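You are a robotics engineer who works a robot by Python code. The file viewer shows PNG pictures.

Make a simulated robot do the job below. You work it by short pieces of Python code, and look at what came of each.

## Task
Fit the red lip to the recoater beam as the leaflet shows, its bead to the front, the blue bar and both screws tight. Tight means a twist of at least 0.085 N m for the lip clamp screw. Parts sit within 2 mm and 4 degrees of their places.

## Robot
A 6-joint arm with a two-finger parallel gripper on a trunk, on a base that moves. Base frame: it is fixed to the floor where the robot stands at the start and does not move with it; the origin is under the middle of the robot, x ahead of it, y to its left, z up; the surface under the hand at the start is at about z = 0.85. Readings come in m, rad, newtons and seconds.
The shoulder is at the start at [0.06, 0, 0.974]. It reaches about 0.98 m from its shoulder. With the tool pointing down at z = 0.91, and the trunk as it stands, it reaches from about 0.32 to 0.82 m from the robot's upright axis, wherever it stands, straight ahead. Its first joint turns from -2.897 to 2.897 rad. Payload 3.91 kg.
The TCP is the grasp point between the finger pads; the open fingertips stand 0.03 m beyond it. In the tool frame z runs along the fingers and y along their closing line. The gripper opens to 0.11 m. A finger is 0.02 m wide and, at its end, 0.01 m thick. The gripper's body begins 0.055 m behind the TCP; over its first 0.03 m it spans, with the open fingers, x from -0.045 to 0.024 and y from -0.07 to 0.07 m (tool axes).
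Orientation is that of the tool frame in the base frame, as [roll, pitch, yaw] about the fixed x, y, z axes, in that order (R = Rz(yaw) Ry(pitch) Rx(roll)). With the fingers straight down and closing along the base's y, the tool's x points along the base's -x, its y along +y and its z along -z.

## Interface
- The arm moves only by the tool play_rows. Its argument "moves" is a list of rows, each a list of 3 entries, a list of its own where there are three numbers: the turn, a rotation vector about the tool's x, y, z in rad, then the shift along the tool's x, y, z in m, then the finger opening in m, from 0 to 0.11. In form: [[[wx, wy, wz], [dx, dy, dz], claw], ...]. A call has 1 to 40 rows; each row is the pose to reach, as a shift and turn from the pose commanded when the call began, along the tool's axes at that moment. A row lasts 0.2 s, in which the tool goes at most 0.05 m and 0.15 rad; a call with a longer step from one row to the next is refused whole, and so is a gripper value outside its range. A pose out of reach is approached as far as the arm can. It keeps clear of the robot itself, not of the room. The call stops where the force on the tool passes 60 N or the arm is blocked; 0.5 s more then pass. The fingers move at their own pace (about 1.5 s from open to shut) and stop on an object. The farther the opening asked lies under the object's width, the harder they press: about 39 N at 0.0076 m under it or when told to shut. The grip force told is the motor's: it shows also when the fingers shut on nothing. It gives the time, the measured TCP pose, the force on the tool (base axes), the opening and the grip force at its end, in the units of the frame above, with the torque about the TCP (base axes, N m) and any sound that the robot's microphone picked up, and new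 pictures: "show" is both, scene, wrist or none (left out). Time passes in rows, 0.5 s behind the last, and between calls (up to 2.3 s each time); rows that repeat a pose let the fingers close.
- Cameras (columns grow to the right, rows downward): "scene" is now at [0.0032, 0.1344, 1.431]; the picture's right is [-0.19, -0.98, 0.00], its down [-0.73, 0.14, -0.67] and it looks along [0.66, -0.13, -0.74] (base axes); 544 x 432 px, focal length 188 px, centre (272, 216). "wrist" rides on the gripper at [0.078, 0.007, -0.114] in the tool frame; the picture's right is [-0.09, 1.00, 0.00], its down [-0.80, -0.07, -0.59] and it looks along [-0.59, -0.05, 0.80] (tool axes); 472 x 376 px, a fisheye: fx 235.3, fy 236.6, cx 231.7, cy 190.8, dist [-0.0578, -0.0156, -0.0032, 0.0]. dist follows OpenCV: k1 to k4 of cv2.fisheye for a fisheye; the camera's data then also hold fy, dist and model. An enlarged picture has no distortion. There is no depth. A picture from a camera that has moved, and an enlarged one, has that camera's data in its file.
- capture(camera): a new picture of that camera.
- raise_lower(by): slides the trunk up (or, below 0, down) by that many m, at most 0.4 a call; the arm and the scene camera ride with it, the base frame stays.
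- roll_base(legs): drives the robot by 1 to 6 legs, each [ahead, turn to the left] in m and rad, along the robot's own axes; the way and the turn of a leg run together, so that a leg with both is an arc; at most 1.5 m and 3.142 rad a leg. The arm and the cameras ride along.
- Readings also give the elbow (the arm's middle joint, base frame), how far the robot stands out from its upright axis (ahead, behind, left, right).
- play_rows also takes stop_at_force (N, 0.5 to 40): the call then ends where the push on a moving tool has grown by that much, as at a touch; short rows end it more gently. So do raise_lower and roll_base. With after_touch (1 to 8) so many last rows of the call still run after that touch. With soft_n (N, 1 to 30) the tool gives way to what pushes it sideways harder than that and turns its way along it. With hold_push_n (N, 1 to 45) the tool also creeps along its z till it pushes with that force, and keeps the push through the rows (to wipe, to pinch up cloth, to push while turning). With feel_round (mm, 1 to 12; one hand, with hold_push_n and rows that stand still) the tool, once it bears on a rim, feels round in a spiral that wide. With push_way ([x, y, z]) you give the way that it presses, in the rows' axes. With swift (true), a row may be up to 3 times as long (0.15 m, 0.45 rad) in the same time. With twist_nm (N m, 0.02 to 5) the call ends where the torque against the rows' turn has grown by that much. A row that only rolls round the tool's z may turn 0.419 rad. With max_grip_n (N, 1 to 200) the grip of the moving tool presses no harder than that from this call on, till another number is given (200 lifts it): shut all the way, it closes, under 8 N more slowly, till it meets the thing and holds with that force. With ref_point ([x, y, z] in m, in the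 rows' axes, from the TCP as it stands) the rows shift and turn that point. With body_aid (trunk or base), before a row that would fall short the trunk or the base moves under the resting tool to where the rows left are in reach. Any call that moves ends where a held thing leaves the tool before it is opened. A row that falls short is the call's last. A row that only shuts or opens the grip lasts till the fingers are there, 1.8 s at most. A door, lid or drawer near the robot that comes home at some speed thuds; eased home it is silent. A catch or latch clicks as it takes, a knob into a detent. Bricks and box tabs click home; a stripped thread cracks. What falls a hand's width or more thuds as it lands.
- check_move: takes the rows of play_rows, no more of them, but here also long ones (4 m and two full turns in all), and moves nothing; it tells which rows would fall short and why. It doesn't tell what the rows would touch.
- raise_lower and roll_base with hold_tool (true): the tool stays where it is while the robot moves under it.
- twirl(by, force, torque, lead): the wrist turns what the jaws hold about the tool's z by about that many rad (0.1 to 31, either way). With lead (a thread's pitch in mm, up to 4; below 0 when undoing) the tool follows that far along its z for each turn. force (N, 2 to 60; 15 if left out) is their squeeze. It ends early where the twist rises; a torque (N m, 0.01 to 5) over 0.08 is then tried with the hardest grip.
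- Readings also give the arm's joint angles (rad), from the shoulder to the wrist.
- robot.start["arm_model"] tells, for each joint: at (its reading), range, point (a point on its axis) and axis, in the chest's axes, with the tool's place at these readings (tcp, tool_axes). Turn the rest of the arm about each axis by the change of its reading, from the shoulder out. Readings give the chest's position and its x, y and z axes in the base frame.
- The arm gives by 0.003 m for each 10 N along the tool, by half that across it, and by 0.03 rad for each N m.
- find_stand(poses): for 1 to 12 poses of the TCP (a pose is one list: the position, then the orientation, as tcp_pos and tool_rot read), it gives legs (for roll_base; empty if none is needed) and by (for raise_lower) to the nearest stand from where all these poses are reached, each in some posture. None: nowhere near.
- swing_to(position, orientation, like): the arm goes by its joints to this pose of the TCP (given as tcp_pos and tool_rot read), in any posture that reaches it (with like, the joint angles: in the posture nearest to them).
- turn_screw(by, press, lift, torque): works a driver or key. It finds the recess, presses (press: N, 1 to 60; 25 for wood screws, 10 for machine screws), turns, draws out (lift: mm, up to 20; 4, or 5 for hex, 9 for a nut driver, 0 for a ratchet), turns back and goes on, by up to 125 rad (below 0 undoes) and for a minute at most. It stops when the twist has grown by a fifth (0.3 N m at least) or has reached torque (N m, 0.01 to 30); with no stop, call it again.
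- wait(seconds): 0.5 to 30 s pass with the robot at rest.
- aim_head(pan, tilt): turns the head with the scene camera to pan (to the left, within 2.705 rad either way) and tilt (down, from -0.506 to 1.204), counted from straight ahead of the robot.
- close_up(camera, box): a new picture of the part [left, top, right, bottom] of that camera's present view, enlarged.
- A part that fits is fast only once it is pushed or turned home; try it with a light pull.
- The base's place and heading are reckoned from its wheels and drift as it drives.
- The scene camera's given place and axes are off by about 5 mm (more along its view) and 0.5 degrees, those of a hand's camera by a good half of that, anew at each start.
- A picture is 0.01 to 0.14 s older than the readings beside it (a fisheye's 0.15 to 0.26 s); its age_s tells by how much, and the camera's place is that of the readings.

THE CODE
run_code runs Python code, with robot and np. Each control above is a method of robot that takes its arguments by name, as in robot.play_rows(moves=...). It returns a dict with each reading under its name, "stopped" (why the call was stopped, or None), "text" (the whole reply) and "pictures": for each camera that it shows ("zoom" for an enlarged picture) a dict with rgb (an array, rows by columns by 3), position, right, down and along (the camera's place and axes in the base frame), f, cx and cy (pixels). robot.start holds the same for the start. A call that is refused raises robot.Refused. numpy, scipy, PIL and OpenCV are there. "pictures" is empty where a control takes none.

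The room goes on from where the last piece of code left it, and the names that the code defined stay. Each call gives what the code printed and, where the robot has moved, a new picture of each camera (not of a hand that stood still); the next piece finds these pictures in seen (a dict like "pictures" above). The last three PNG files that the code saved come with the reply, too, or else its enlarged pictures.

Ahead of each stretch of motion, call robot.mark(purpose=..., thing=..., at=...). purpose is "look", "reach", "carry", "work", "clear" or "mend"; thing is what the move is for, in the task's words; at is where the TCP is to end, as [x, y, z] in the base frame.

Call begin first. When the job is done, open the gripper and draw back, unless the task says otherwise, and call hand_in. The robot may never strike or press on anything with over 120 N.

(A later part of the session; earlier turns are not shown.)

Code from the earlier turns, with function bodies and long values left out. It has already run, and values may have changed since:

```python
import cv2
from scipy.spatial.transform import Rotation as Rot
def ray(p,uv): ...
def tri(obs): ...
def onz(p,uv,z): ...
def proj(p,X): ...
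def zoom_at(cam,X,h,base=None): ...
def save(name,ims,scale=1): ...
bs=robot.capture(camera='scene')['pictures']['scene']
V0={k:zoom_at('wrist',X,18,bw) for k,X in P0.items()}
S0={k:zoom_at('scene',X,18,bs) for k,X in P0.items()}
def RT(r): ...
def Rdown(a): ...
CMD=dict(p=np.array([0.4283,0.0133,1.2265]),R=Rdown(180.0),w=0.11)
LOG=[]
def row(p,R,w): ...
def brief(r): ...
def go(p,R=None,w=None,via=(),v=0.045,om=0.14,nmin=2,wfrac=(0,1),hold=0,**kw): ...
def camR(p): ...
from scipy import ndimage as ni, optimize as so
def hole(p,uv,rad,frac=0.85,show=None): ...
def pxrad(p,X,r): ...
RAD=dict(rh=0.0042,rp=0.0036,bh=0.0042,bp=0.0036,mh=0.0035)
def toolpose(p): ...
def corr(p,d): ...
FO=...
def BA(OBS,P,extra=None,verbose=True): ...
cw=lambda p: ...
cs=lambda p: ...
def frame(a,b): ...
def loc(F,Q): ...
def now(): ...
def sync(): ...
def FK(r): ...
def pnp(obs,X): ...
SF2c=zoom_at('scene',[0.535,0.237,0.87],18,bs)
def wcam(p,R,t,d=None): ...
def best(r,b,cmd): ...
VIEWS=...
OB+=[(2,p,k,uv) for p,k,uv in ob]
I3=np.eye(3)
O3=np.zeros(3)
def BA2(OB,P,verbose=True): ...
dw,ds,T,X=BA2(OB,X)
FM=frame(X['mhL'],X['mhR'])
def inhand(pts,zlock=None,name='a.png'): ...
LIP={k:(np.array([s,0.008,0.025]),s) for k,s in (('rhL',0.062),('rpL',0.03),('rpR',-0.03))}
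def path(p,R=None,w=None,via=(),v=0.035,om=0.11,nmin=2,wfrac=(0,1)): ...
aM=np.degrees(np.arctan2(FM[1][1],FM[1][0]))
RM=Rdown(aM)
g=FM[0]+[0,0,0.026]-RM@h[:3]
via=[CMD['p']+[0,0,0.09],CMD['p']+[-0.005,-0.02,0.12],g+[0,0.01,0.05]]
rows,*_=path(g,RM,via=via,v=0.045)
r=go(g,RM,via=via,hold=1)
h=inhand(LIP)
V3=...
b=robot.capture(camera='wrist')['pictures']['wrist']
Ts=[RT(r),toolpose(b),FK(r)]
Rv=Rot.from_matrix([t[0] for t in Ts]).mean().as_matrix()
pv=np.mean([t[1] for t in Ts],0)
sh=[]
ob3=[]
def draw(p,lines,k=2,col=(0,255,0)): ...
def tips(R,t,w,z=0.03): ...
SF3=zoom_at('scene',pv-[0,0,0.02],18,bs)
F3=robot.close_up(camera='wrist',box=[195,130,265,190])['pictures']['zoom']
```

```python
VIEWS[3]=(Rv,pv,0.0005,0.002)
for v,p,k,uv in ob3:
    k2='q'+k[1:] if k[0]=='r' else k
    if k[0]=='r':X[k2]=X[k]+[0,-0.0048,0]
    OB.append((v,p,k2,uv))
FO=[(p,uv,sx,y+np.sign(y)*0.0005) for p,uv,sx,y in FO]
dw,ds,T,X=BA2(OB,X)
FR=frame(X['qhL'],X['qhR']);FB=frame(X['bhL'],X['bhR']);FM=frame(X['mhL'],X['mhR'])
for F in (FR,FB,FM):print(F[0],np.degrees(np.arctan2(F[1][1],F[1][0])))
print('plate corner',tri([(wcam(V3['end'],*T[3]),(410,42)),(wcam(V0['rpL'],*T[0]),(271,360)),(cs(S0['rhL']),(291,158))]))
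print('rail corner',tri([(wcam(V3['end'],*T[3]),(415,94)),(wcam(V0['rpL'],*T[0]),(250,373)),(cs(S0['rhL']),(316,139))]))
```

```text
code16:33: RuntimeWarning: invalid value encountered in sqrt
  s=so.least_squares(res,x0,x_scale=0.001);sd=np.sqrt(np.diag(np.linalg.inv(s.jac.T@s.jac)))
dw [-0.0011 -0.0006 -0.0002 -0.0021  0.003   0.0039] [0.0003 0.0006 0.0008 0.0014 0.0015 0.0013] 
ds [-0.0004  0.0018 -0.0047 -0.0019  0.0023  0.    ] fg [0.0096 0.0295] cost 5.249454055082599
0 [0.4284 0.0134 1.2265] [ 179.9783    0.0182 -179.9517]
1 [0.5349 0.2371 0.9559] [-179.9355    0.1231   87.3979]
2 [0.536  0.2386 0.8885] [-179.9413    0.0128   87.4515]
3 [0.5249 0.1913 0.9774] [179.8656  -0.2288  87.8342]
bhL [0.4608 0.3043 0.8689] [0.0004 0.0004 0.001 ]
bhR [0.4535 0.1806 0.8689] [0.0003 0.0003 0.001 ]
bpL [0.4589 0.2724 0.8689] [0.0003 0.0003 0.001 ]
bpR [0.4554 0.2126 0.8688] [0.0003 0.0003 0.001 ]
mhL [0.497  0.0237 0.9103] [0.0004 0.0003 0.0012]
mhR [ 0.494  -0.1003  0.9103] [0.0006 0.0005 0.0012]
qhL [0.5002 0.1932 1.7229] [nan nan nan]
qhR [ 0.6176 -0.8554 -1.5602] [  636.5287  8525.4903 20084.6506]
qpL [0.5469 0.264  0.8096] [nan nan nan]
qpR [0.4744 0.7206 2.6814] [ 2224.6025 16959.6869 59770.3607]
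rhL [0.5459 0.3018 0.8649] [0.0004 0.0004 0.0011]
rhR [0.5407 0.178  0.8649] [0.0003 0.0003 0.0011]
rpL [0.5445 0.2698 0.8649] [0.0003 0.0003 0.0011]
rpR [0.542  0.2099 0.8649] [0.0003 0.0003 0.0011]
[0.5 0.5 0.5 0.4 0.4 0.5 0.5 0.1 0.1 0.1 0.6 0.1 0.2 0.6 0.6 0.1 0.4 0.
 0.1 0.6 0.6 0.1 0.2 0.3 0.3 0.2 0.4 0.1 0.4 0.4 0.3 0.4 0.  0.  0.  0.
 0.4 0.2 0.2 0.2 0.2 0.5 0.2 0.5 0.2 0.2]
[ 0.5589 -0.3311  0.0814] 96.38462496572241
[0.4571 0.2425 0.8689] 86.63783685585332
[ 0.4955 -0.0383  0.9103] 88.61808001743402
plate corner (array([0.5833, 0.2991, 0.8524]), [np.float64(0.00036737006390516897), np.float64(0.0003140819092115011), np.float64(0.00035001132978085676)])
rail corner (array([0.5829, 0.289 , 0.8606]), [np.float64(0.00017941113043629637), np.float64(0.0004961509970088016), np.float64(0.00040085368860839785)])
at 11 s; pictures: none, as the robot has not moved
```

```python
for v,p,k,uv in OB:
    if k[0]=='q':X[k]=onz(wcam(p,*T[3]),uv,X['rhL'][2])
OB=[o for o in OB if o[2][0]!='q']
FR=frame(X['qhL'],X['qhR']);ang=lambda F:np.degrees(np.arctan2(F[1][1],F[1][0]));print(FR[0],ang(FR))
CMD.update(p=T[3][1],R=T[3][0],w=0.013)
g=FR[0]-0.008*FR[2];g[2]=0.8855
robot.mark(purpose="mend",thing="red lip",at=g.tolist())
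r=go(g,Rdown(ang(FR)),w=0.058,via=[g+[0,0,0.09],g+[0,0,0.06]],v=0.022,hold=1,max_grip_n=200)
LIP={k:(np.array([s,0.008,0.021]),s) for k,s in (('rhL',0.062),('rpL',0.03),('rpR',-0.03))}
h=inhand(LIP)
```

```text
[0.5431 0.2352 0.8649] 87.78313380876578
t: 13.7
tcp_pos: [0.5354, 0.2358, 0.8869]
tool_rot: [3.14, -0.001, 1.532]
ft_force: [0.4, -0.8, -0.2]
moment: [-0.02, -0.05, 0.02]
gripper_width: 0.0583
grip_force: 0.0
joint angles: [-0.461, 0.504, 0.0, 1.784, 0.002, 0.852, 2.068]
elbow: [0.2632, 0.1021, 1.3052]
joints allow a turn about the tool's z of: [0.873, -5.061]
trunk travel left (down, up): [-0.399, 0.211]
robot x, y, heading: [0.0025, -0.004, 0.002]
stands out: [0.593, 0.26, 0.339, 0.263]
chest position: [-0.0011, -0.0001, 0.9728]
chest axes: [[1.0, 0.0, -0.0002], [0.0, 1.0, -0.0001], [0.0002, 0.0001, 1.0]]
head pan, tilt: [-0.195, 0.84]
centre mm [-0.4676  8.8851 22.2466] yaw,pitch deg [0.0192 0.1156] 0.128032416064316
at 14 s; pictures: scene, wrist, a.png
```

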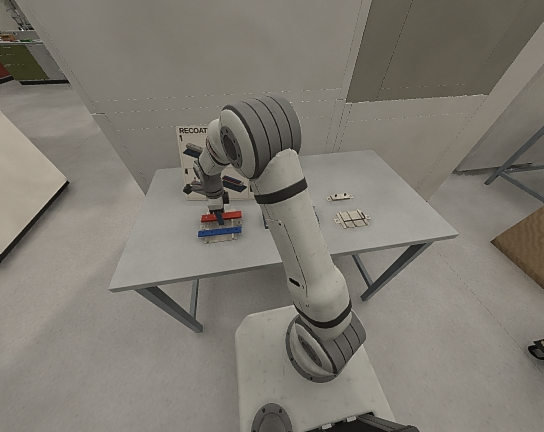

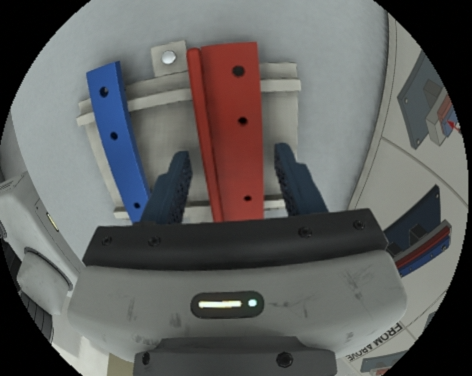

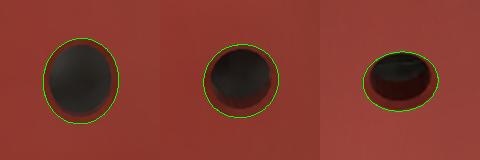

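```python
def go(p,R=None,w=None,via=(),v=0.045,om=0.14,nmin=2,wfrac=(0,1),hold=0,**kw):
    rows,p,R,w=path(p,R,w,via,v,om,nmin,wfrac)
    r=robot.play_rows(moves=rows+[rows[-1]]*hold,**kw)
    if r['stopped'] is None: CMD.update(p=p,R=R,w=w)
    else: CMD['w']=w;resync(r)
    LOG.append((dict(CMD),r));say(r);return r
def say(r):
    skip=('joint angles','elbow','trunk','robot x','stands','chest','head','joints allow')
    print(' | '.join(l for l in r['text'].split('\n') if not l.startswith(skip)))
def meas(r):
    b=robot.capture(camera='wrist')['pictures']['wrist'];Ts=[RT(r),toolpose(b),FK(r)]
    return Rot.from_matrix([t[0] for t in Ts]).mean().as_matrix(),np.mean([t[1] for t in Ts],0)
def resync(r):
    R,p=meas(r);CMD.update(p=p,R=R)
g=CMD['p']+CMD['R']@np.array([0,0.0006,0.0015])
robot.mark(purpose="mend",thing="red lip",at=g.tolist())
r=go(g,w=0.030,nmin=2,hold=3)
h=inhand(LIP)
g=CMD['p']+[0,0,0.015]
robot.mark(purpose="carry",thing="red lip",at=g.tolist())
r=go(g,v=0.008,hold=1)
h=inhand(LIP)
save('b.png',[robot.close_up(camera='wrist',box=[175,115,295,205])['pictures']['zoom'],zoom_at('scene',[0.535,0.237,0.88],18,bs)])
```

```text
t: 15.3 | tcp_pos: [0.5365, 0.2362, 0.8863] | tool_rot: [-3.141, -0.001, 1.532] | ft_force: [-0.8, 1.6, 3.0] | mean force: [-1.46, 0.05, 3.17] | moment: [0.15, 0.1, 0.05] | gripper_width: 0.0392 | grip_force: 35.1
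centre mm [-0.7411  7.7722 20.676 ] yaw,pitch deg [-0.0147  0.2621] 0.2563282224380459
t: 16.5 | tcp_pos: [0.5372, 0.2346, 0.9005] | tool_rot: [3.14, -0.001, 1.532] | ft_force: [0.1, 0.0, -0.8] | moment: [0.02, 0.01, -0.01] | gripper_width: 0.0392 | grip_force: 34.6
centre mm [-0.7424  7.7796 20.6817] yaw,pitch deg [-0.0088  0.2833] 0.24187151771924736
at 16 s; pictures: scene, wrist, a.png, b.png
```

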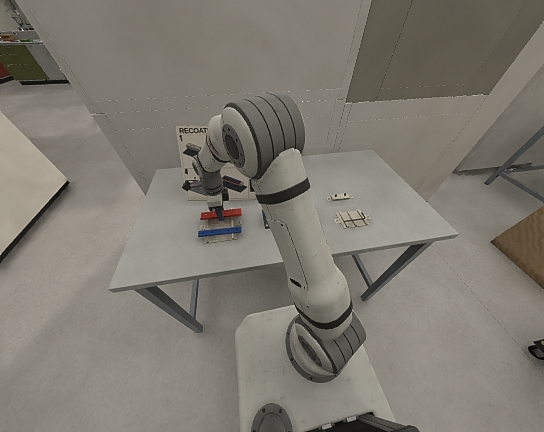

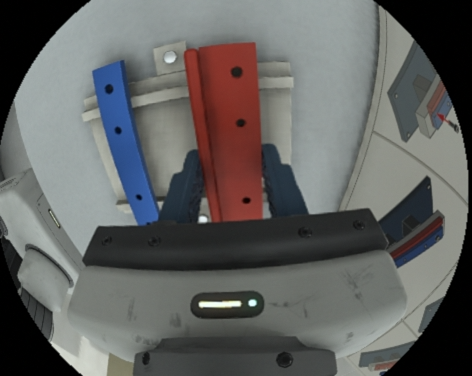

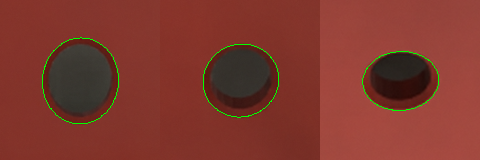

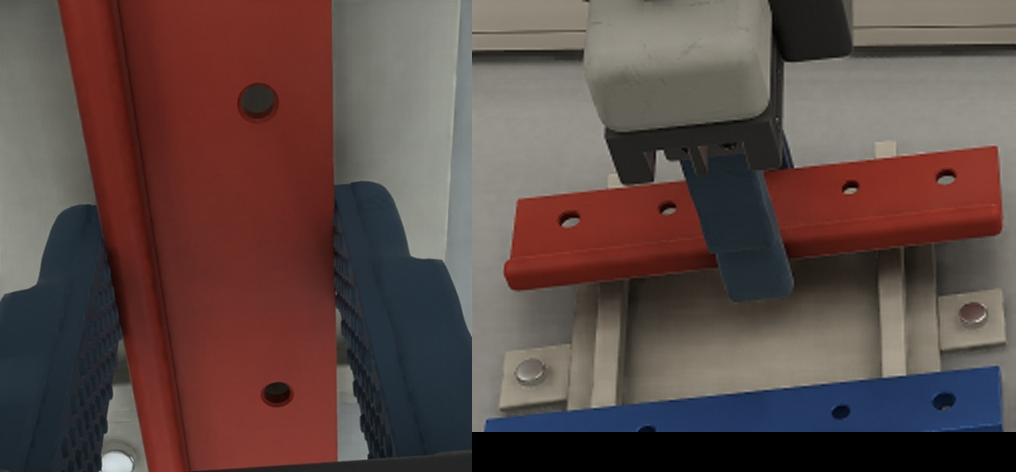

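```python
def cmderr(n=3):
    e=[(0.5*(RT(r)[1]+FK(r)[1])-c['p'])*1000 for c,r in LOG[-n:]];print('reading - command, mm',np.round(e,1).tolist());return np.mean(e,0)/1000
cmderr()
RM=Rdown(ang(FM))
g=FM[0]+[0,0,0.026]-RM@h[:3];print(g)
via=[CMD['p']+[0,0,0.06],CMD['p']+[-0.005,-0.02,0.09],g+[0,0.01,0.04]]
robot.mark(purpose="carry",thing="red lip",at=g.tolist())
r=go(g,RM,via=via,v=0.035,hold=1)
h=inhand(LIP)
V4=dict(end=robot.close_up(camera='wrist',box=[180,15,290,95])['pictures']['zoom'],mid=robot.close_up(camera='wrist',box=[210,95,270,155])['pictures']['zoom'],far=robot.close_up(camera='wrist',box=[220,170,280,230])['pictures']['zoom'],hl=robot.close_up(camera='wrist',box=[215,50,259,94])['pictures']['zoom'])
save('b.png',list(V4.values())[:3]);save('c.png',[V4['hl']])
cmderr(1)
```

```text
reading - command, mm [[-0.6, 0.4, 0.5], [0.3, 0.6, 1.7], [0.9, -0.8, 0.8]]
[ 0.4877 -0.0374  0.957 ]
t: 20.4 | tcp_pos: [0.4893, -0.0385, 0.9581] | tool_rot: [3.14, 0.001, 1.543] | ft_force: [-0.6, -0.5, -0.3] | moment: [0.01, 0.0, -0.03] | gripper_width: 0.0392 | grip_force: 34.7
centre mm [-0.748   7.7525 20.48  ] yaw,pitch deg [0.0272 0.5599] 0.6795122251727824
reading - command, mm [[0.8, -0.9, 0.8]]
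at 20 s; pictures: scene, wrist, a.png, b.png, c.png
```

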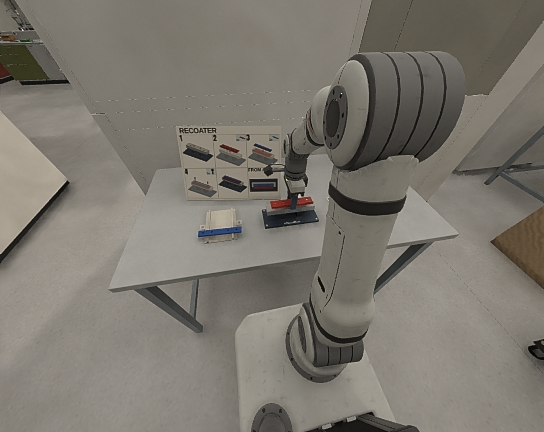

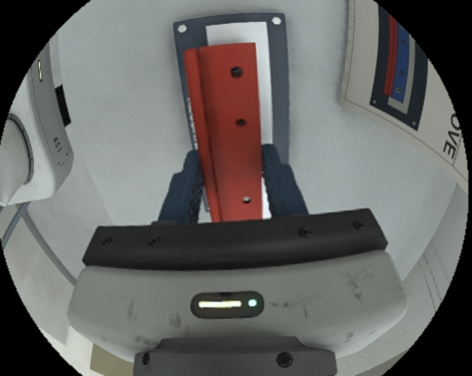

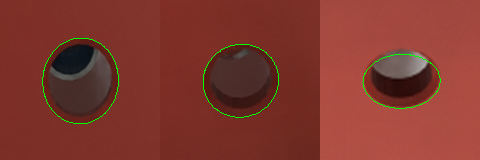

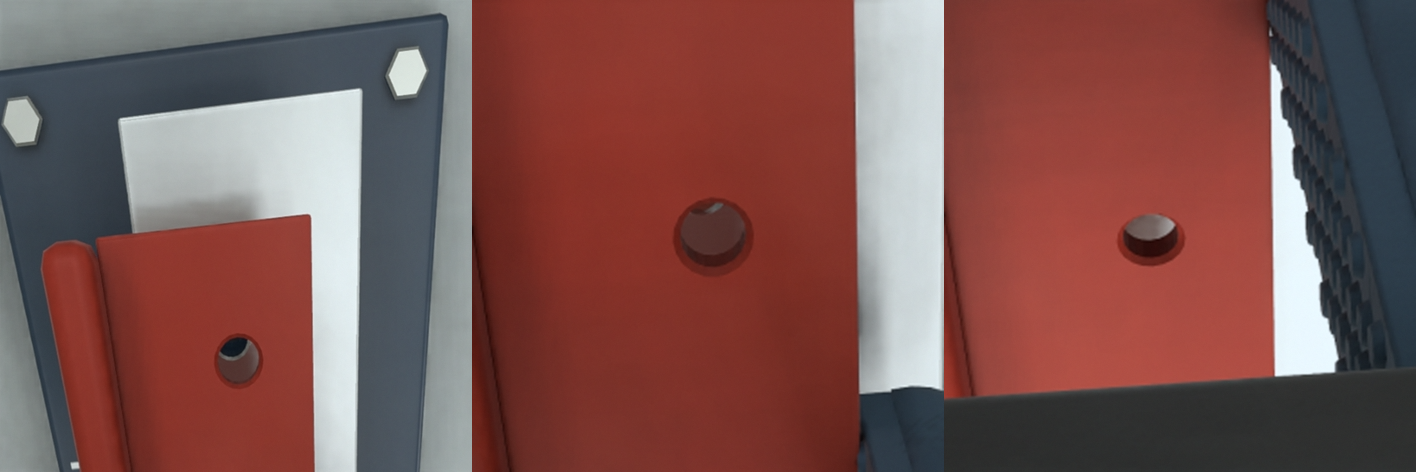

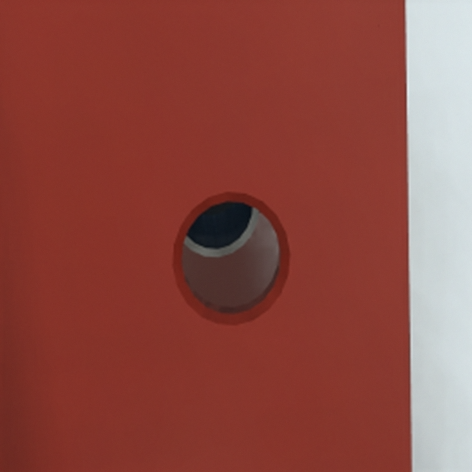

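```python
h=np.array([-0.00074,0.00777,0.02068,0,0.0047])
tc=lambda p:wcam(p,I3,O3)
def edge_u(p,v,u0,w=10):
    g=p['rgb'][v-2:v+3].astype(float).mean(0).sum(1);d=np.abs(np.gradient(g))[u0-w:u0+w+1];i=d.argmax();j=np.arange(max(0,i-2),min(len(d),i+3));return (u0-w+(d[j]*j).sum()/d[j].sum(),v)
for zb in (0.0465,0.0475,0.0485):
    print(zb,'corners',onz(tc(V4['end']),(118,118.5),zb)*1000,onz(tc(V4['end']),(361.5,88.5),zb)*1000)
    print(' rear edge',[ (onz(tc(p),edge_u(p,v,u),zb)[:2]*1000).round(2) for p,v,u in ((V4['end'],120,361),(V4['end'],300,359),(V4['end'],460,358),(V4['far'],360,1343-944))])
    A=np.array([onz(tc(V4['hl']),uv,zb) for uv in ((184,245),(197,255),(213,257.5),(232,252),(247,239),(256,222),(258,211))])[:,:2]
    s=so.least_squares(lambda x:np.linalg.norm(A-x[:2],axis=1)-x[2],[0.061,0.007,0.0035],x_scale=0.001,gtol=1e-15);print(' hole',s.x*1000)
print('lip corners',onz(tc(V4['end']),(311,214),0.021)*1000)
print('lip rear edge',[ (onz(tc(p),edge_u(p,v,u),z)[:2]*1000).round(2) for p,v,u,z in ((V4['end'],240,311,0.021),(V4['mid'],200,856-472,0.0208),(V4['far'],350,1274-944,0.0205))])
p=wcam(V0['mhL'],*T[0]);save('a.png',[V0['mhL'],zoom_at('scene',FM[0]+[0,0,0.01],18,bs)],1.5)
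```

```text
0.0465 corners [94.3387 -8.8011 46.5   ] [94.4332 30.7353 46.5   ]
 rear edge [array([90.61, 30.76]), array([65.65, 30.9 ]), array([37.7, 30.9]), array([-73.19,  30.15])]
 hole [61.5889  7.0119  3.5868]
0.0475 corners [94.4342 -8.8933 47.5   ] [94.5293 30.8893 47.5   ]
 rear edge [array([90.69, 30.91]), array([65.56, 31.05]), array([37.44, 31.05]), array([-74.14,  30.3 ])]
 hole [61.4805  7.0182  3.6092]
0.0485 corners [94.5297 -8.9855 48.5   ] [94.6254 31.0433 48.5   ]
 rear edge [array([90.76, 31.07]), array([65.48, 31.21]), array([37.18, 31.21]), array([-75.09,  30.45])]
 hole [61.3721  7.0244  3.6315]
lip corners [79.0466 19.7881 21.    ]
lip rear edge [array([75.96, 19.73]), array([31.19, 19.79]), array([-46.54,  19.72])]
at 20 s; pictures: a.png
```

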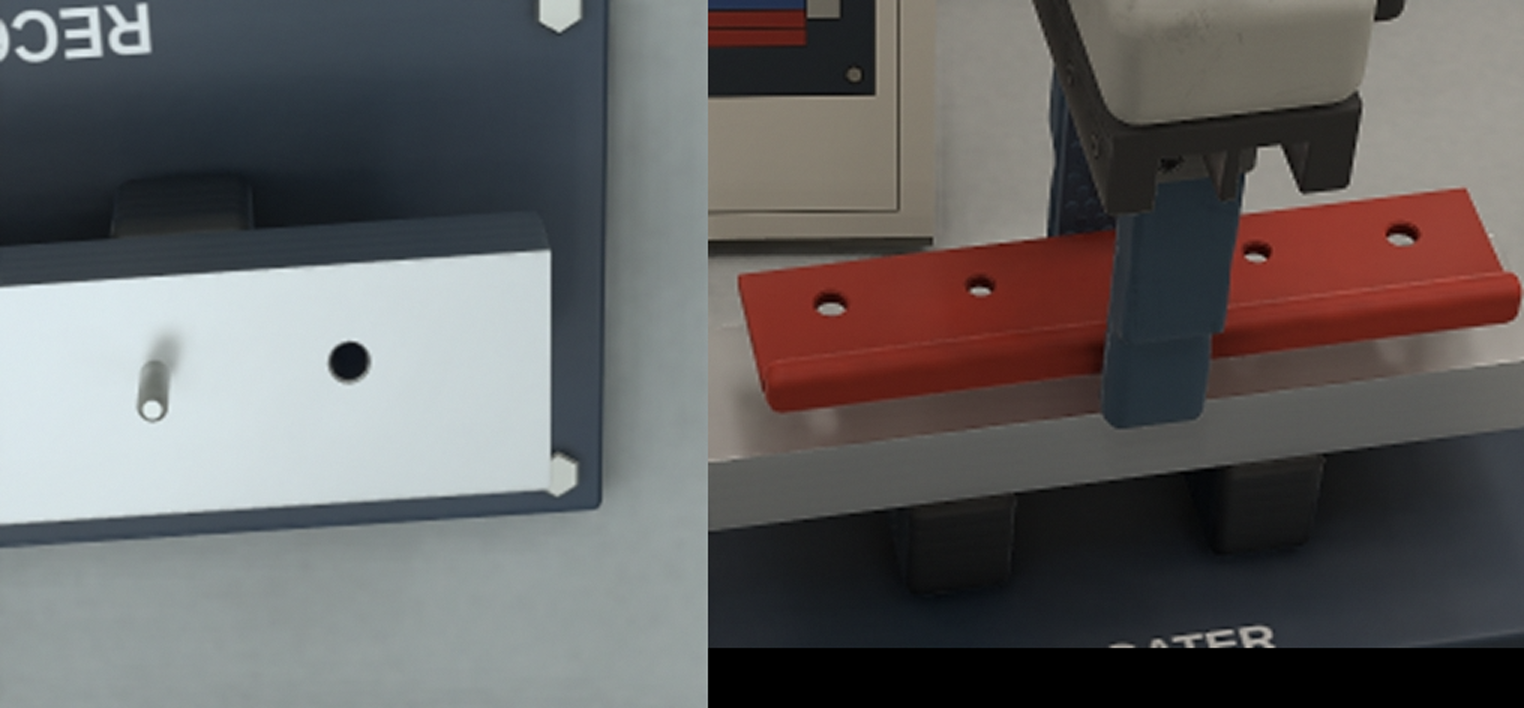

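```python
tl=lambda *d:CMD['p']+CMD['R']@(np.array(d,float)/1000)
rz=lambda a:CMD['R']@Rot.from_euler('z',a,degrees=True).as_matrix()
g=tl(0.25,-1.0,16.5)
robot.mark(purpose="carry",thing="red lip",at=g.tolist())
r=go(g,rz(0.2),via=[tl(0.25,-1.2,0.5),tl(0.25,-1.0,1),tl(0.25,-1.0,2)],v=0.004,hold=1,stop_at_force=8)
h2=inhand(LIP)
save('b.png',[robot.close_up(camera='wrist',box=[205,50,275,140])['pictures']['zoom'],robot.close_up(camera='wrist',box=[220,170,280,230])['pictures']['zoom'],zoom_at('scene',FM[0]+[0,0,0.01],18,bs)])
cmderr(1)
```

```text
t: 22.3 | tcp_pos: [0.4891, -0.0374, 0.9497] | tool_rot: [3.14, 0.001, 1.543] | ft_force: [-0.4, -1.0, -0.4] | moment: [0.0, 0.01, 0.02] | gripper_width: 0.0392 | grip_force: 35.1 | stopped in row 7: the force on the tool changed by as much as was asked; the commanded pose now lies on the row's line, as far along as the tool got
centre mm [-0.7346  7.777  20.6296] yaw,pitch deg [0.0007 0.27  ] 0.3507780667551069
reading - command, mm [[0.0, -0.1, -0.4]]
at 22 s; pictures: scene, wrist, a.png, b.png
```

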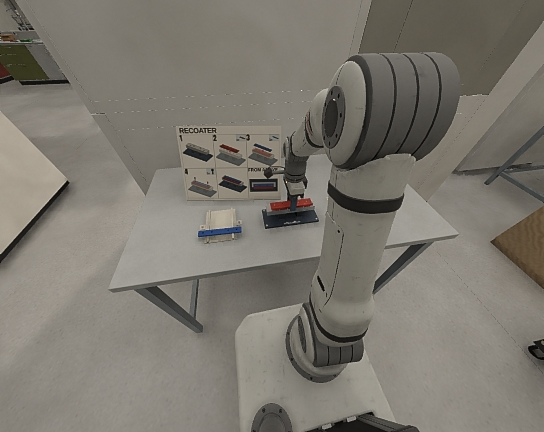

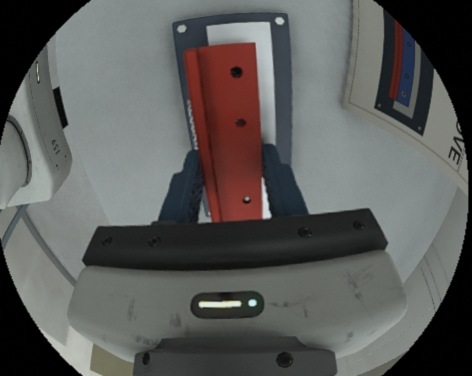

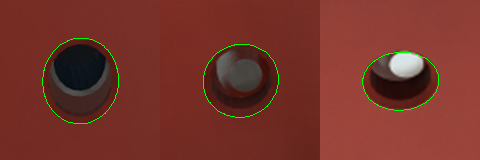

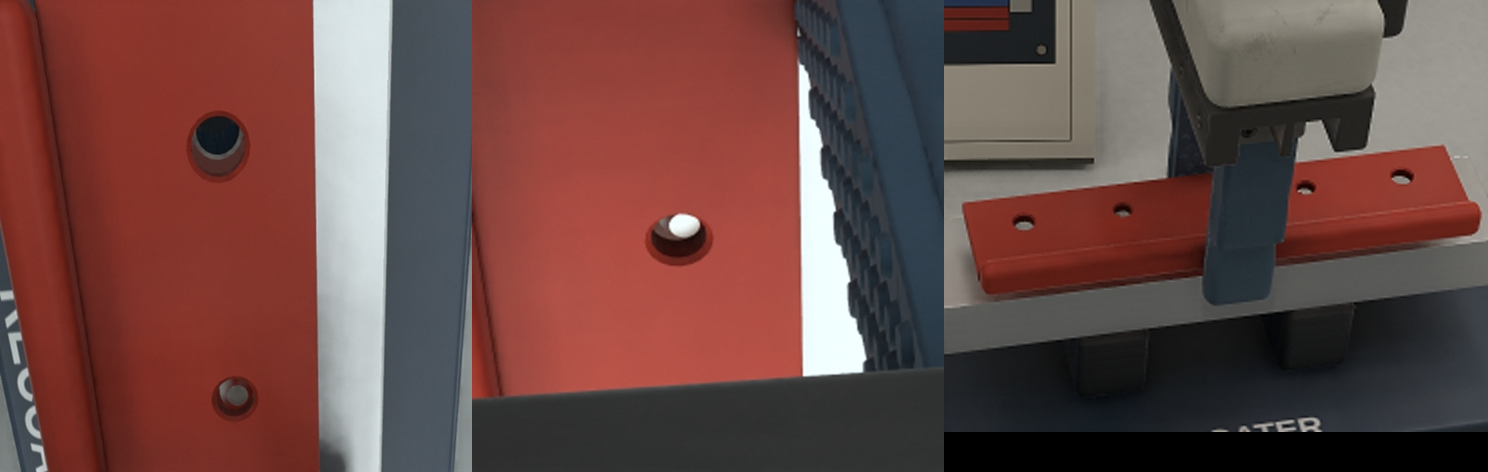

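```python
A=tc(robot.close_up(camera='wrist',box=[225,107,255,137])['pictures']['zoom']);B=tc(robot.close_up(camera='wrist',box=[232,186,262,216])['pictures']['zoom'])
def circ(c,r,n=48): return [np.array(c)+r*np.array([np.cos(a),np.sin(a),0]) for a in np.linspace(0,2*np.pi,n)]
def crop(p,X,h=60):
    u,v=proj(p,X).astype(int);q=dict(p);q['rgb']=np.ascontiguousarray(np.pad(p['rgb'],((300,300),(300,300),(0,0)))[v-h+300:v+h+300,u-h+300:u+h+300]);q['cx']=p['cx']-(u-h);q['cy']=p['cy']-(v-h);return q
ims=[]
for p,s in ((A,0.03),(B,-0.03)):
    c=h[:3]+[s,0,s*h[4]];q=crop(p,c)
    ims.append(draw(q,[circ(c,0.0034),circ(c+[0,0,0.0025],0.0015)],6))
save('a.png',ims)
```

```text
at 22 s; pictures: a.png
```

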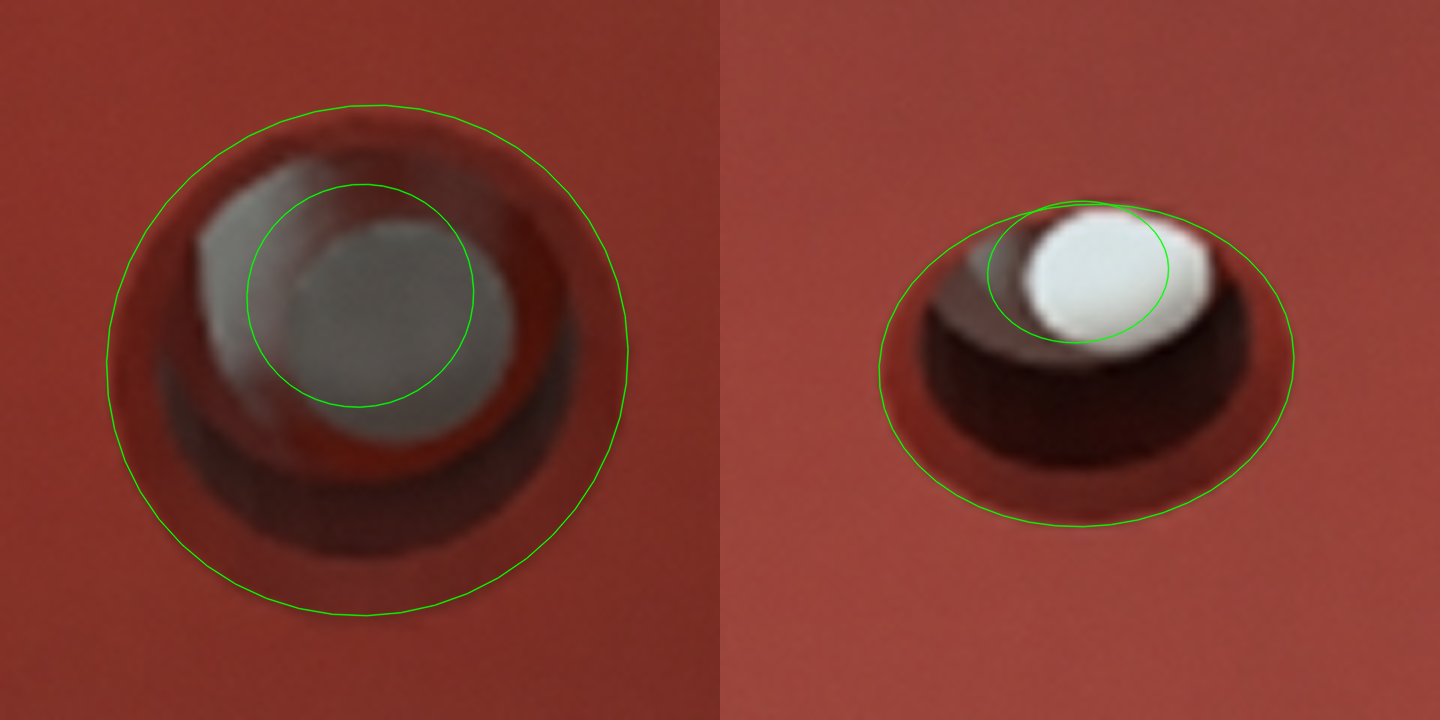

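```python
g=tl(-0.55,0.5,9.5)
robot.mark(purpose="carry",thing="red lip",at=g.tolist())
r=go(g,via=[tl(-0.7,0.65,0),tl(-0.55,0.5,0),tl(-0.55,0.5,0.5)],v=0.002,hold=1,stop_at_force=12)
save('b.png',[robot.close_up(camera='wrist',box=[205,50,275,140])['pictures']['zoom'],robot.close_up(camera='wrist',box=[220,170,280,230])['pictures']['zoom'],zoom_at('scene',FM[0]+[0,0,0.01],18,bs)])
cmderr(1)
```

```text
t: 24.6 | tcp_pos: [0.4872, -0.0378, 0.941] | tool_rot: [3.138, 0.002, 1.544] | ft_force: [-0.1, -0.7, 5.6] | moment: [0.01, -0.07, -0.01] | gripper_width: 0.0392 | grip_force: 34.2
reading - command, mm [[-1.5, 0.2, 0.9]]
at 25 s; pictures: scene, wrist, b.png
```

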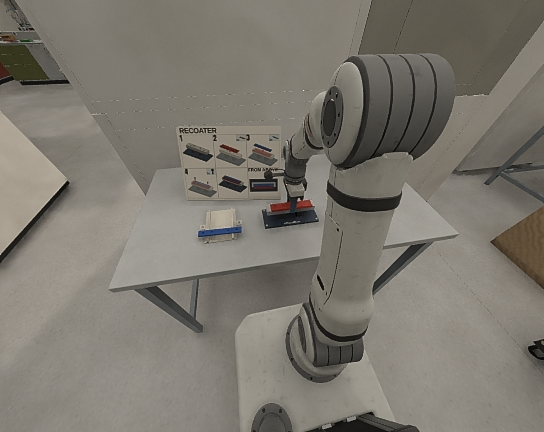

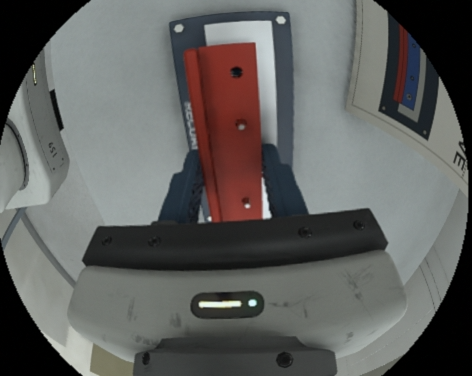

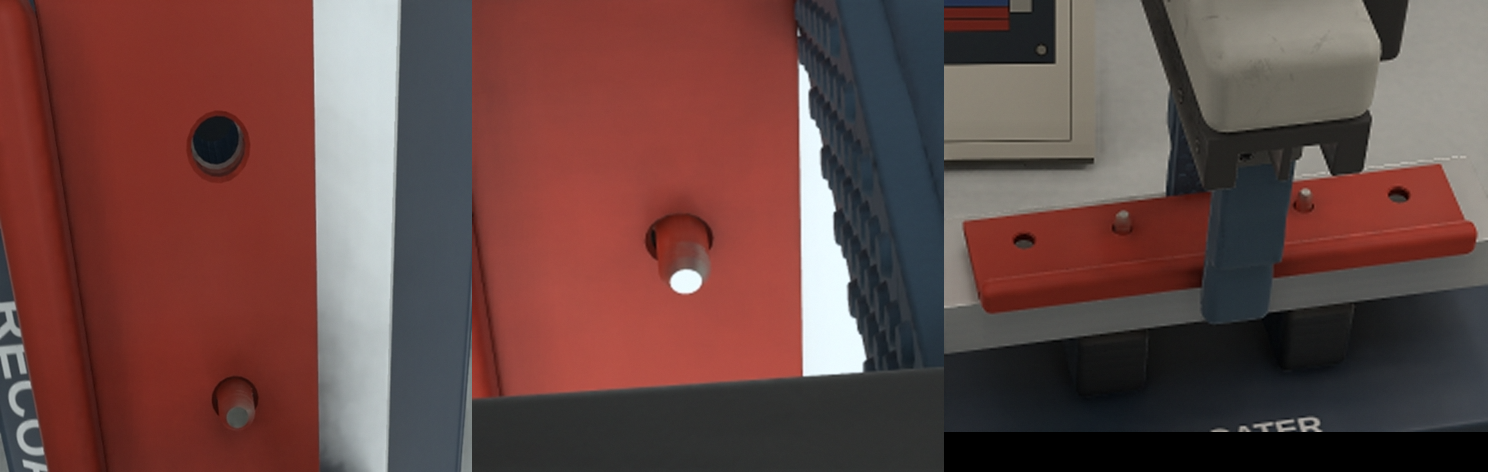

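```python
g=tl(0,0,-1.0)
robot.mark(purpose="clear",thing="red lip",at=g.tolist())
r=go(g,w=0.048,nmin=2,hold=2)
V5=dict(end=tc(robot.close_up(camera='wrist',box=[180,12,290,95])['pictures']['zoom']),far=tc(robot.close_up(camera='wrist',box=[220,170,280,230])['pictures']['zoom']),mid=tc(robot.close_up(camera='wrist',box=[210,95,270,155])['pictures']['zoom']))
save('b.png',list(V5.values()));save('a.png',[zoom_at('scene',FM[0]+[0,0,0.01],18,bs)],2)
cmderr(1)
```

```text
t: 26.2 | tcp_pos: [0.4868, -0.0377, 0.9407] | tool_rot: [3.14, 0.0, 1.543] | ft_force: [-2.7, 0.5, 3.9] | mean force: [-0.99, 0.39, 3.63] | moment: [-0.02, -0.07, -0.04] | gripper_width: 0.0482 | grip_force: 0.0
reading - command, mm [[-2.1, 0.2, -0.5]]
at 26 s; pictures: scene, wrist, b.png, a.png
```

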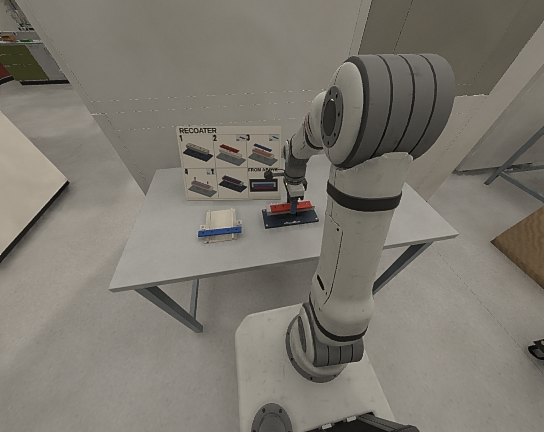

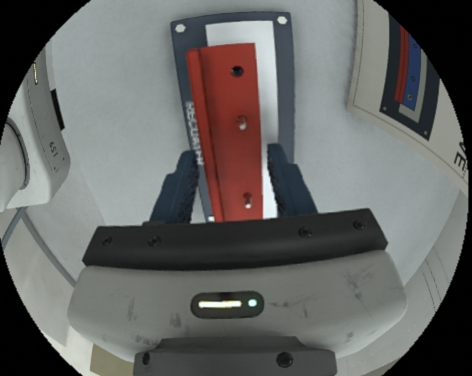

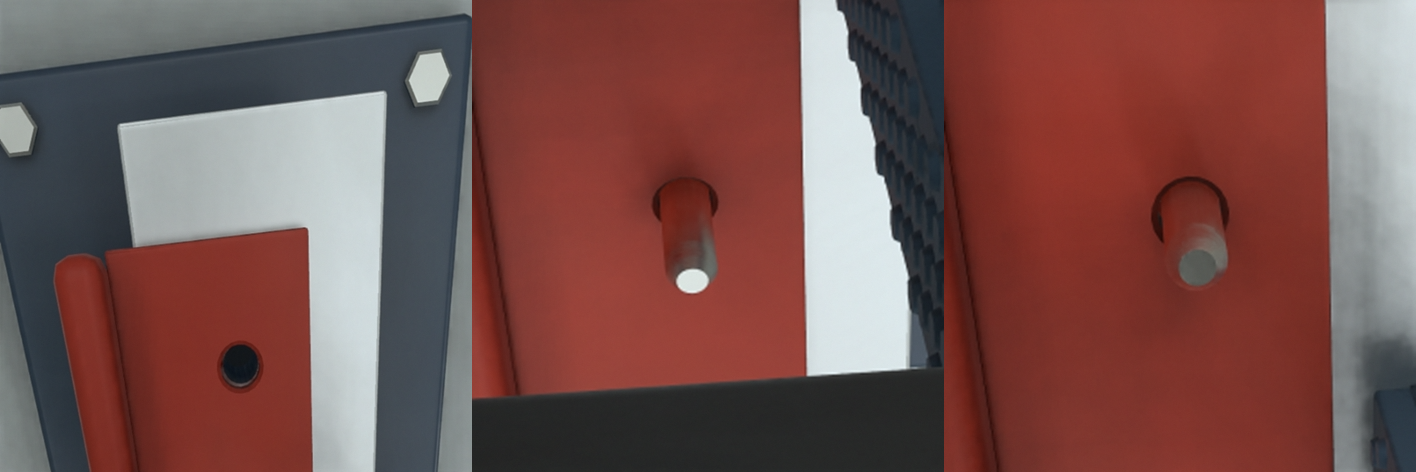

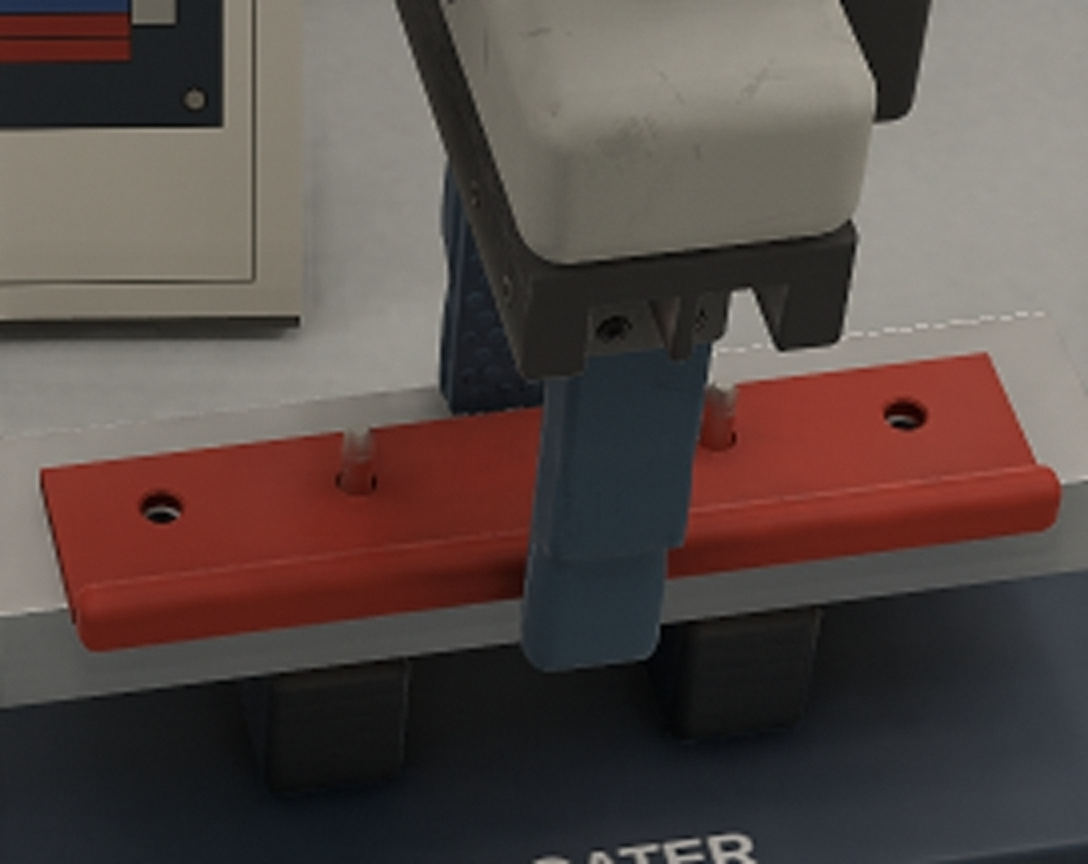

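```python
for z in (0.013,0.014,0.015):print(z,onz(V5['mid'],(1197-944,268),z)*1000,onz(V5['far'],(692.5-472,280.5),z)*1000)
print(CMD)
CMD['p'][:2]=[0.4872,-0.0377];CMD['R']=RM@Rot.from_euler('z',0.1,degrees=True).as_matrix();CMD['p'][2]=0.9402
g=FB[0]+[0,0,0.0225]
via=[CMD['p']+[0,0,0.07],CMD['p']+[-0.01,0.04,0.05],g+[0,-0.01,0.12],g+[0,0,0.06]]
rows,*_=path(g,Rdown(ang(FB)),via=via,v=0.045)
for q in rows:print(CMD['p']+CMD['R']@q[1])
```

```text
0.013 [29.4281  8.5135 13.    ] [-29.6732   8.7371  13.    ]
0.014 [29.0381  8.5332 14.    ] [-30.5282   8.7586  14.    ]
0.015 [28.6481  8.5529 15.    ] [-31.3832   8.7801  15.    ]
{'p': array([ 0.4885, -0.0378,  0.9412]), 'R': array([[ 0.0288,  0.9996,  0.0008],
       [ 0.9996, -0.0288, -0.0017],
       [-0.0017,  0.0008, -1.    ]]), 'w': 0.048}
[ 0.4872 -0.0377  0.941 ]
[ 0.4872 -0.0376  0.946 ]
[ 0.4869 -0.0361  0.9579]
[ 0.4853 -0.0265  0.9749]
[ 0.4818 -0.0018  0.9868]
[0.4776 0.0322 0.9917]
[0.4732 0.0716 0.9922]
[0.4689 0.1135 0.989 ]
[0.4648 0.1549 0.9818]
[0.4613 0.1925 0.9697]
[0.4588 0.2215 0.9512]
[0.4575 0.2372 0.9285]
[0.4572 0.2417 0.9091]
[0.4571 0.2424 0.8972]
[0.4571 0.2425 0.8922]
[0.4571 0.2425 0.8914]
at 26 s; pictures: none, as the robot has not moved
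```

```python
PLACE=dict(p=CMD['p'].copy(),R=CMD['R'].copy())
robot.mark(purpose="reach",thing="blue bar",at=g.tolist())
r=go(g,Rdown(ang(FB)),w=0.042,via=via,hold=1,wfrac=(0.3,1))
BAR={k:(np.array([s,0.0,0.0225]),s) for k,s in (('bhL',0.062),('bpL',0.03),('bpR',-0.03))}
h=inhand(BAR);cmderr(1)
```

```text
t: 29.8 | tcp_pos: [0.4576, 0.2424, 0.8921] | tool_rot: [3.139, -0.002, 1.509] | ft_force: [0.9, -0.1, -0.2] | moment: [0.01, -0.01, 0.02] | gripper_width: 0.0423 | grip_force: 0.1
centre mm [-0.5907 -0.8036 23.4006] yaw,pitch deg [-0.2526  0.8935] 1.5118658200081156
reading - command, mm [[0.2, -0.2, 0.1]]
at 30 s; pictures: scene, wrist, a.png
```

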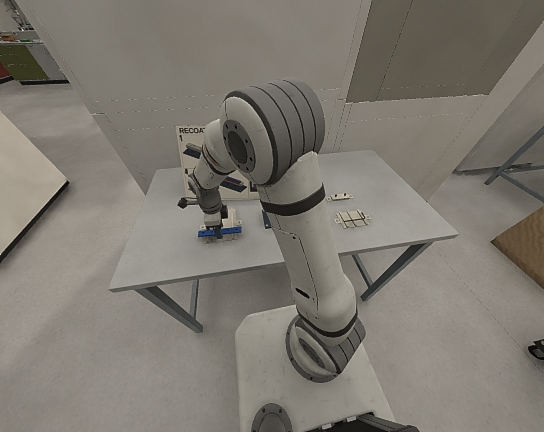

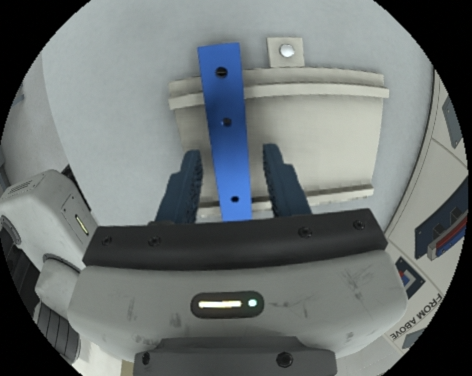

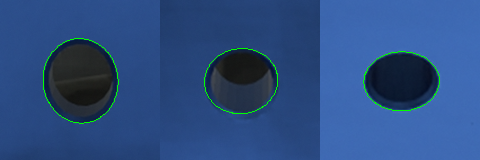

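```python
g=tl(-0.4,-0.7,1.5)
robot.mark(purpose="reach",thing="blue bar",at=g.tolist())
r=go(g,rz(-0.2),w=0.014,nmin=2,hold=3)
h=inhand(BAR)
def edges(z):
    out=[]
    for box in ([190,35,250,95],[195,95,255,155],[205,165,265,225]):
        p=tc(robot.close_up(camera='wrist',box=box)['pictures']['zoom']);out.append(p)
    return out
E=edges(0);save('b.png',E)
```

```text
t: 30.9 | tcp_pos: [0.4562, 0.2429, 0.8926] | tool_rot: [3.139, -0.002, 1.514] | ft_force: [-0.4, 1.4, 2.2] | mean force: [-0.4, 0.5, 2.9] | moment: [0.05, 0.0, 0.03] | gripper_width: 0.0234 | grip_force: 36.9
centre mm [ 0.2007 -0.0534 23.0822] yaw,pitch deg [-0.2011  1.2778] 4.09284405186158
at 31 s; pictures: scene, wrist, a.png, b.png
```

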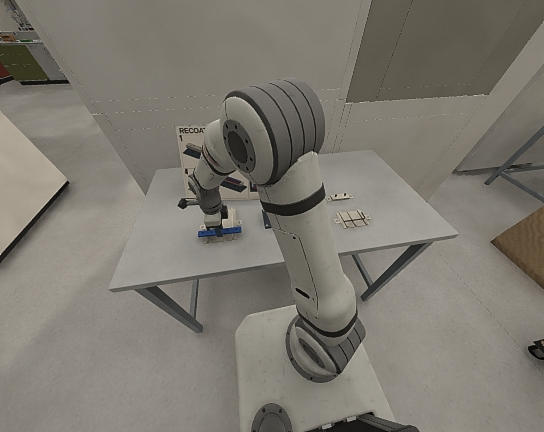

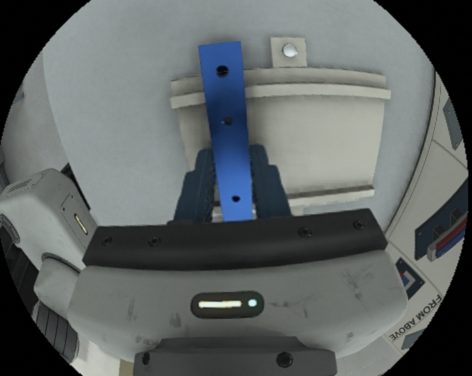

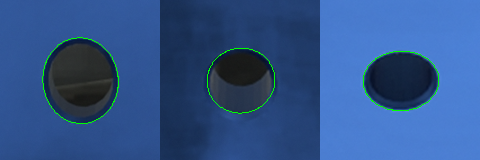

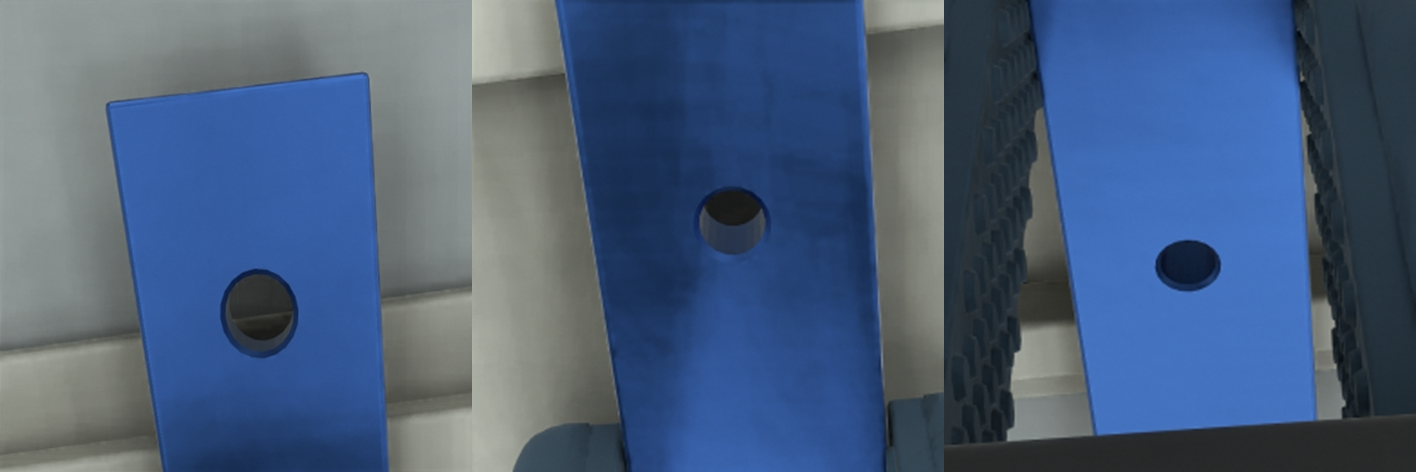

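```python
BAR2={k:BAR[k] for k in ('bhL','bpR')}
h0=inhand(BAR2)
PINC=PLACE['p']+PLACE['R']@np.array([-0.0008,0.0083,0.0143]);print(PINC,FM[0])
RB=Rdown(88.6)
g=PINC+[0,0,0.013]-RB@h0[:3]
robot.mark(purpose="carry",thing="blue bar",at=g.tolist())
r=go(CMD['p']+[0,0,0.012],v=0.008,hold=1)
h=inhand(BAR2)
if r['stopped'] is None and np.linalg.norm(h[:3]-h0[:3])<0.0004:
    via=[CMD['p']+[0,0,0.06],CMD['p']+[0.003,-0.02,0.09],g+[0,0.01,0.04]]
    r=go(g,RB,via=via,v=0.035,hold=1)
    h=inhand(BAR2);cmderr(1)
    V6=dict(end=tc(robot.close_up(camera='wrist',box=[165,12,275,95])['pictures']['zoom']),mid=tc(robot.close_up(camera='wrist',box=[180,90,260,150])['pictures']['zoom']),far=tc(robot.close_up(camera='wrist',box=[205,170,265,230])['pictures']['zoom']))
    save('b.png',list(V6.values()));save('c.png',[zoom_at('scene',FM[0]+[0,0,0.01],18,bs)],2)
```

```text
centre mm [ 0.4471 -0.034  22.0841] yaw,pitch deg [-0.1532  0.    ] 1.543753221047898e-25
[ 0.4955 -0.0387  0.9259] [ 0.4955 -0.0383  0.9103]
t: 31.9 | tcp_pos: [0.4586, 0.2418, 0.9022] | tool_rot: [3.141, -0.001, 1.516] | ft_force: [-0.3, -0.2, -0.8] | moment: [0.01, 0.01, 0.01] | gripper_width: 0.0234 | grip_force: 37.2
centre mm [ 0.4471 -0.0298 22.0787] yaw,pitch deg [-0.1509 -0.    ] 1.963545763613655e-25
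t: 35.7 | tcp_pos: [0.4949, -0.04, 0.9622] | tool_rot: [3.139, 0.005, 1.545] | ft_force: [0.0, 0.0, -1.2] | moment: [0.03, 0.04, 0.03] | gripper_width: 0.0234 | grip_force: 36.9
centre mm [ 0.4499 -0.0345 22.0866] yaw,pitch deg [-0.1404 -0.    ] 1.6566006787268425e-25
reading - command, mm [[-1.1, -1.0, 0.6]]
at 36 s; pictures: scene, wrist, a.png, b.png, c.png
```

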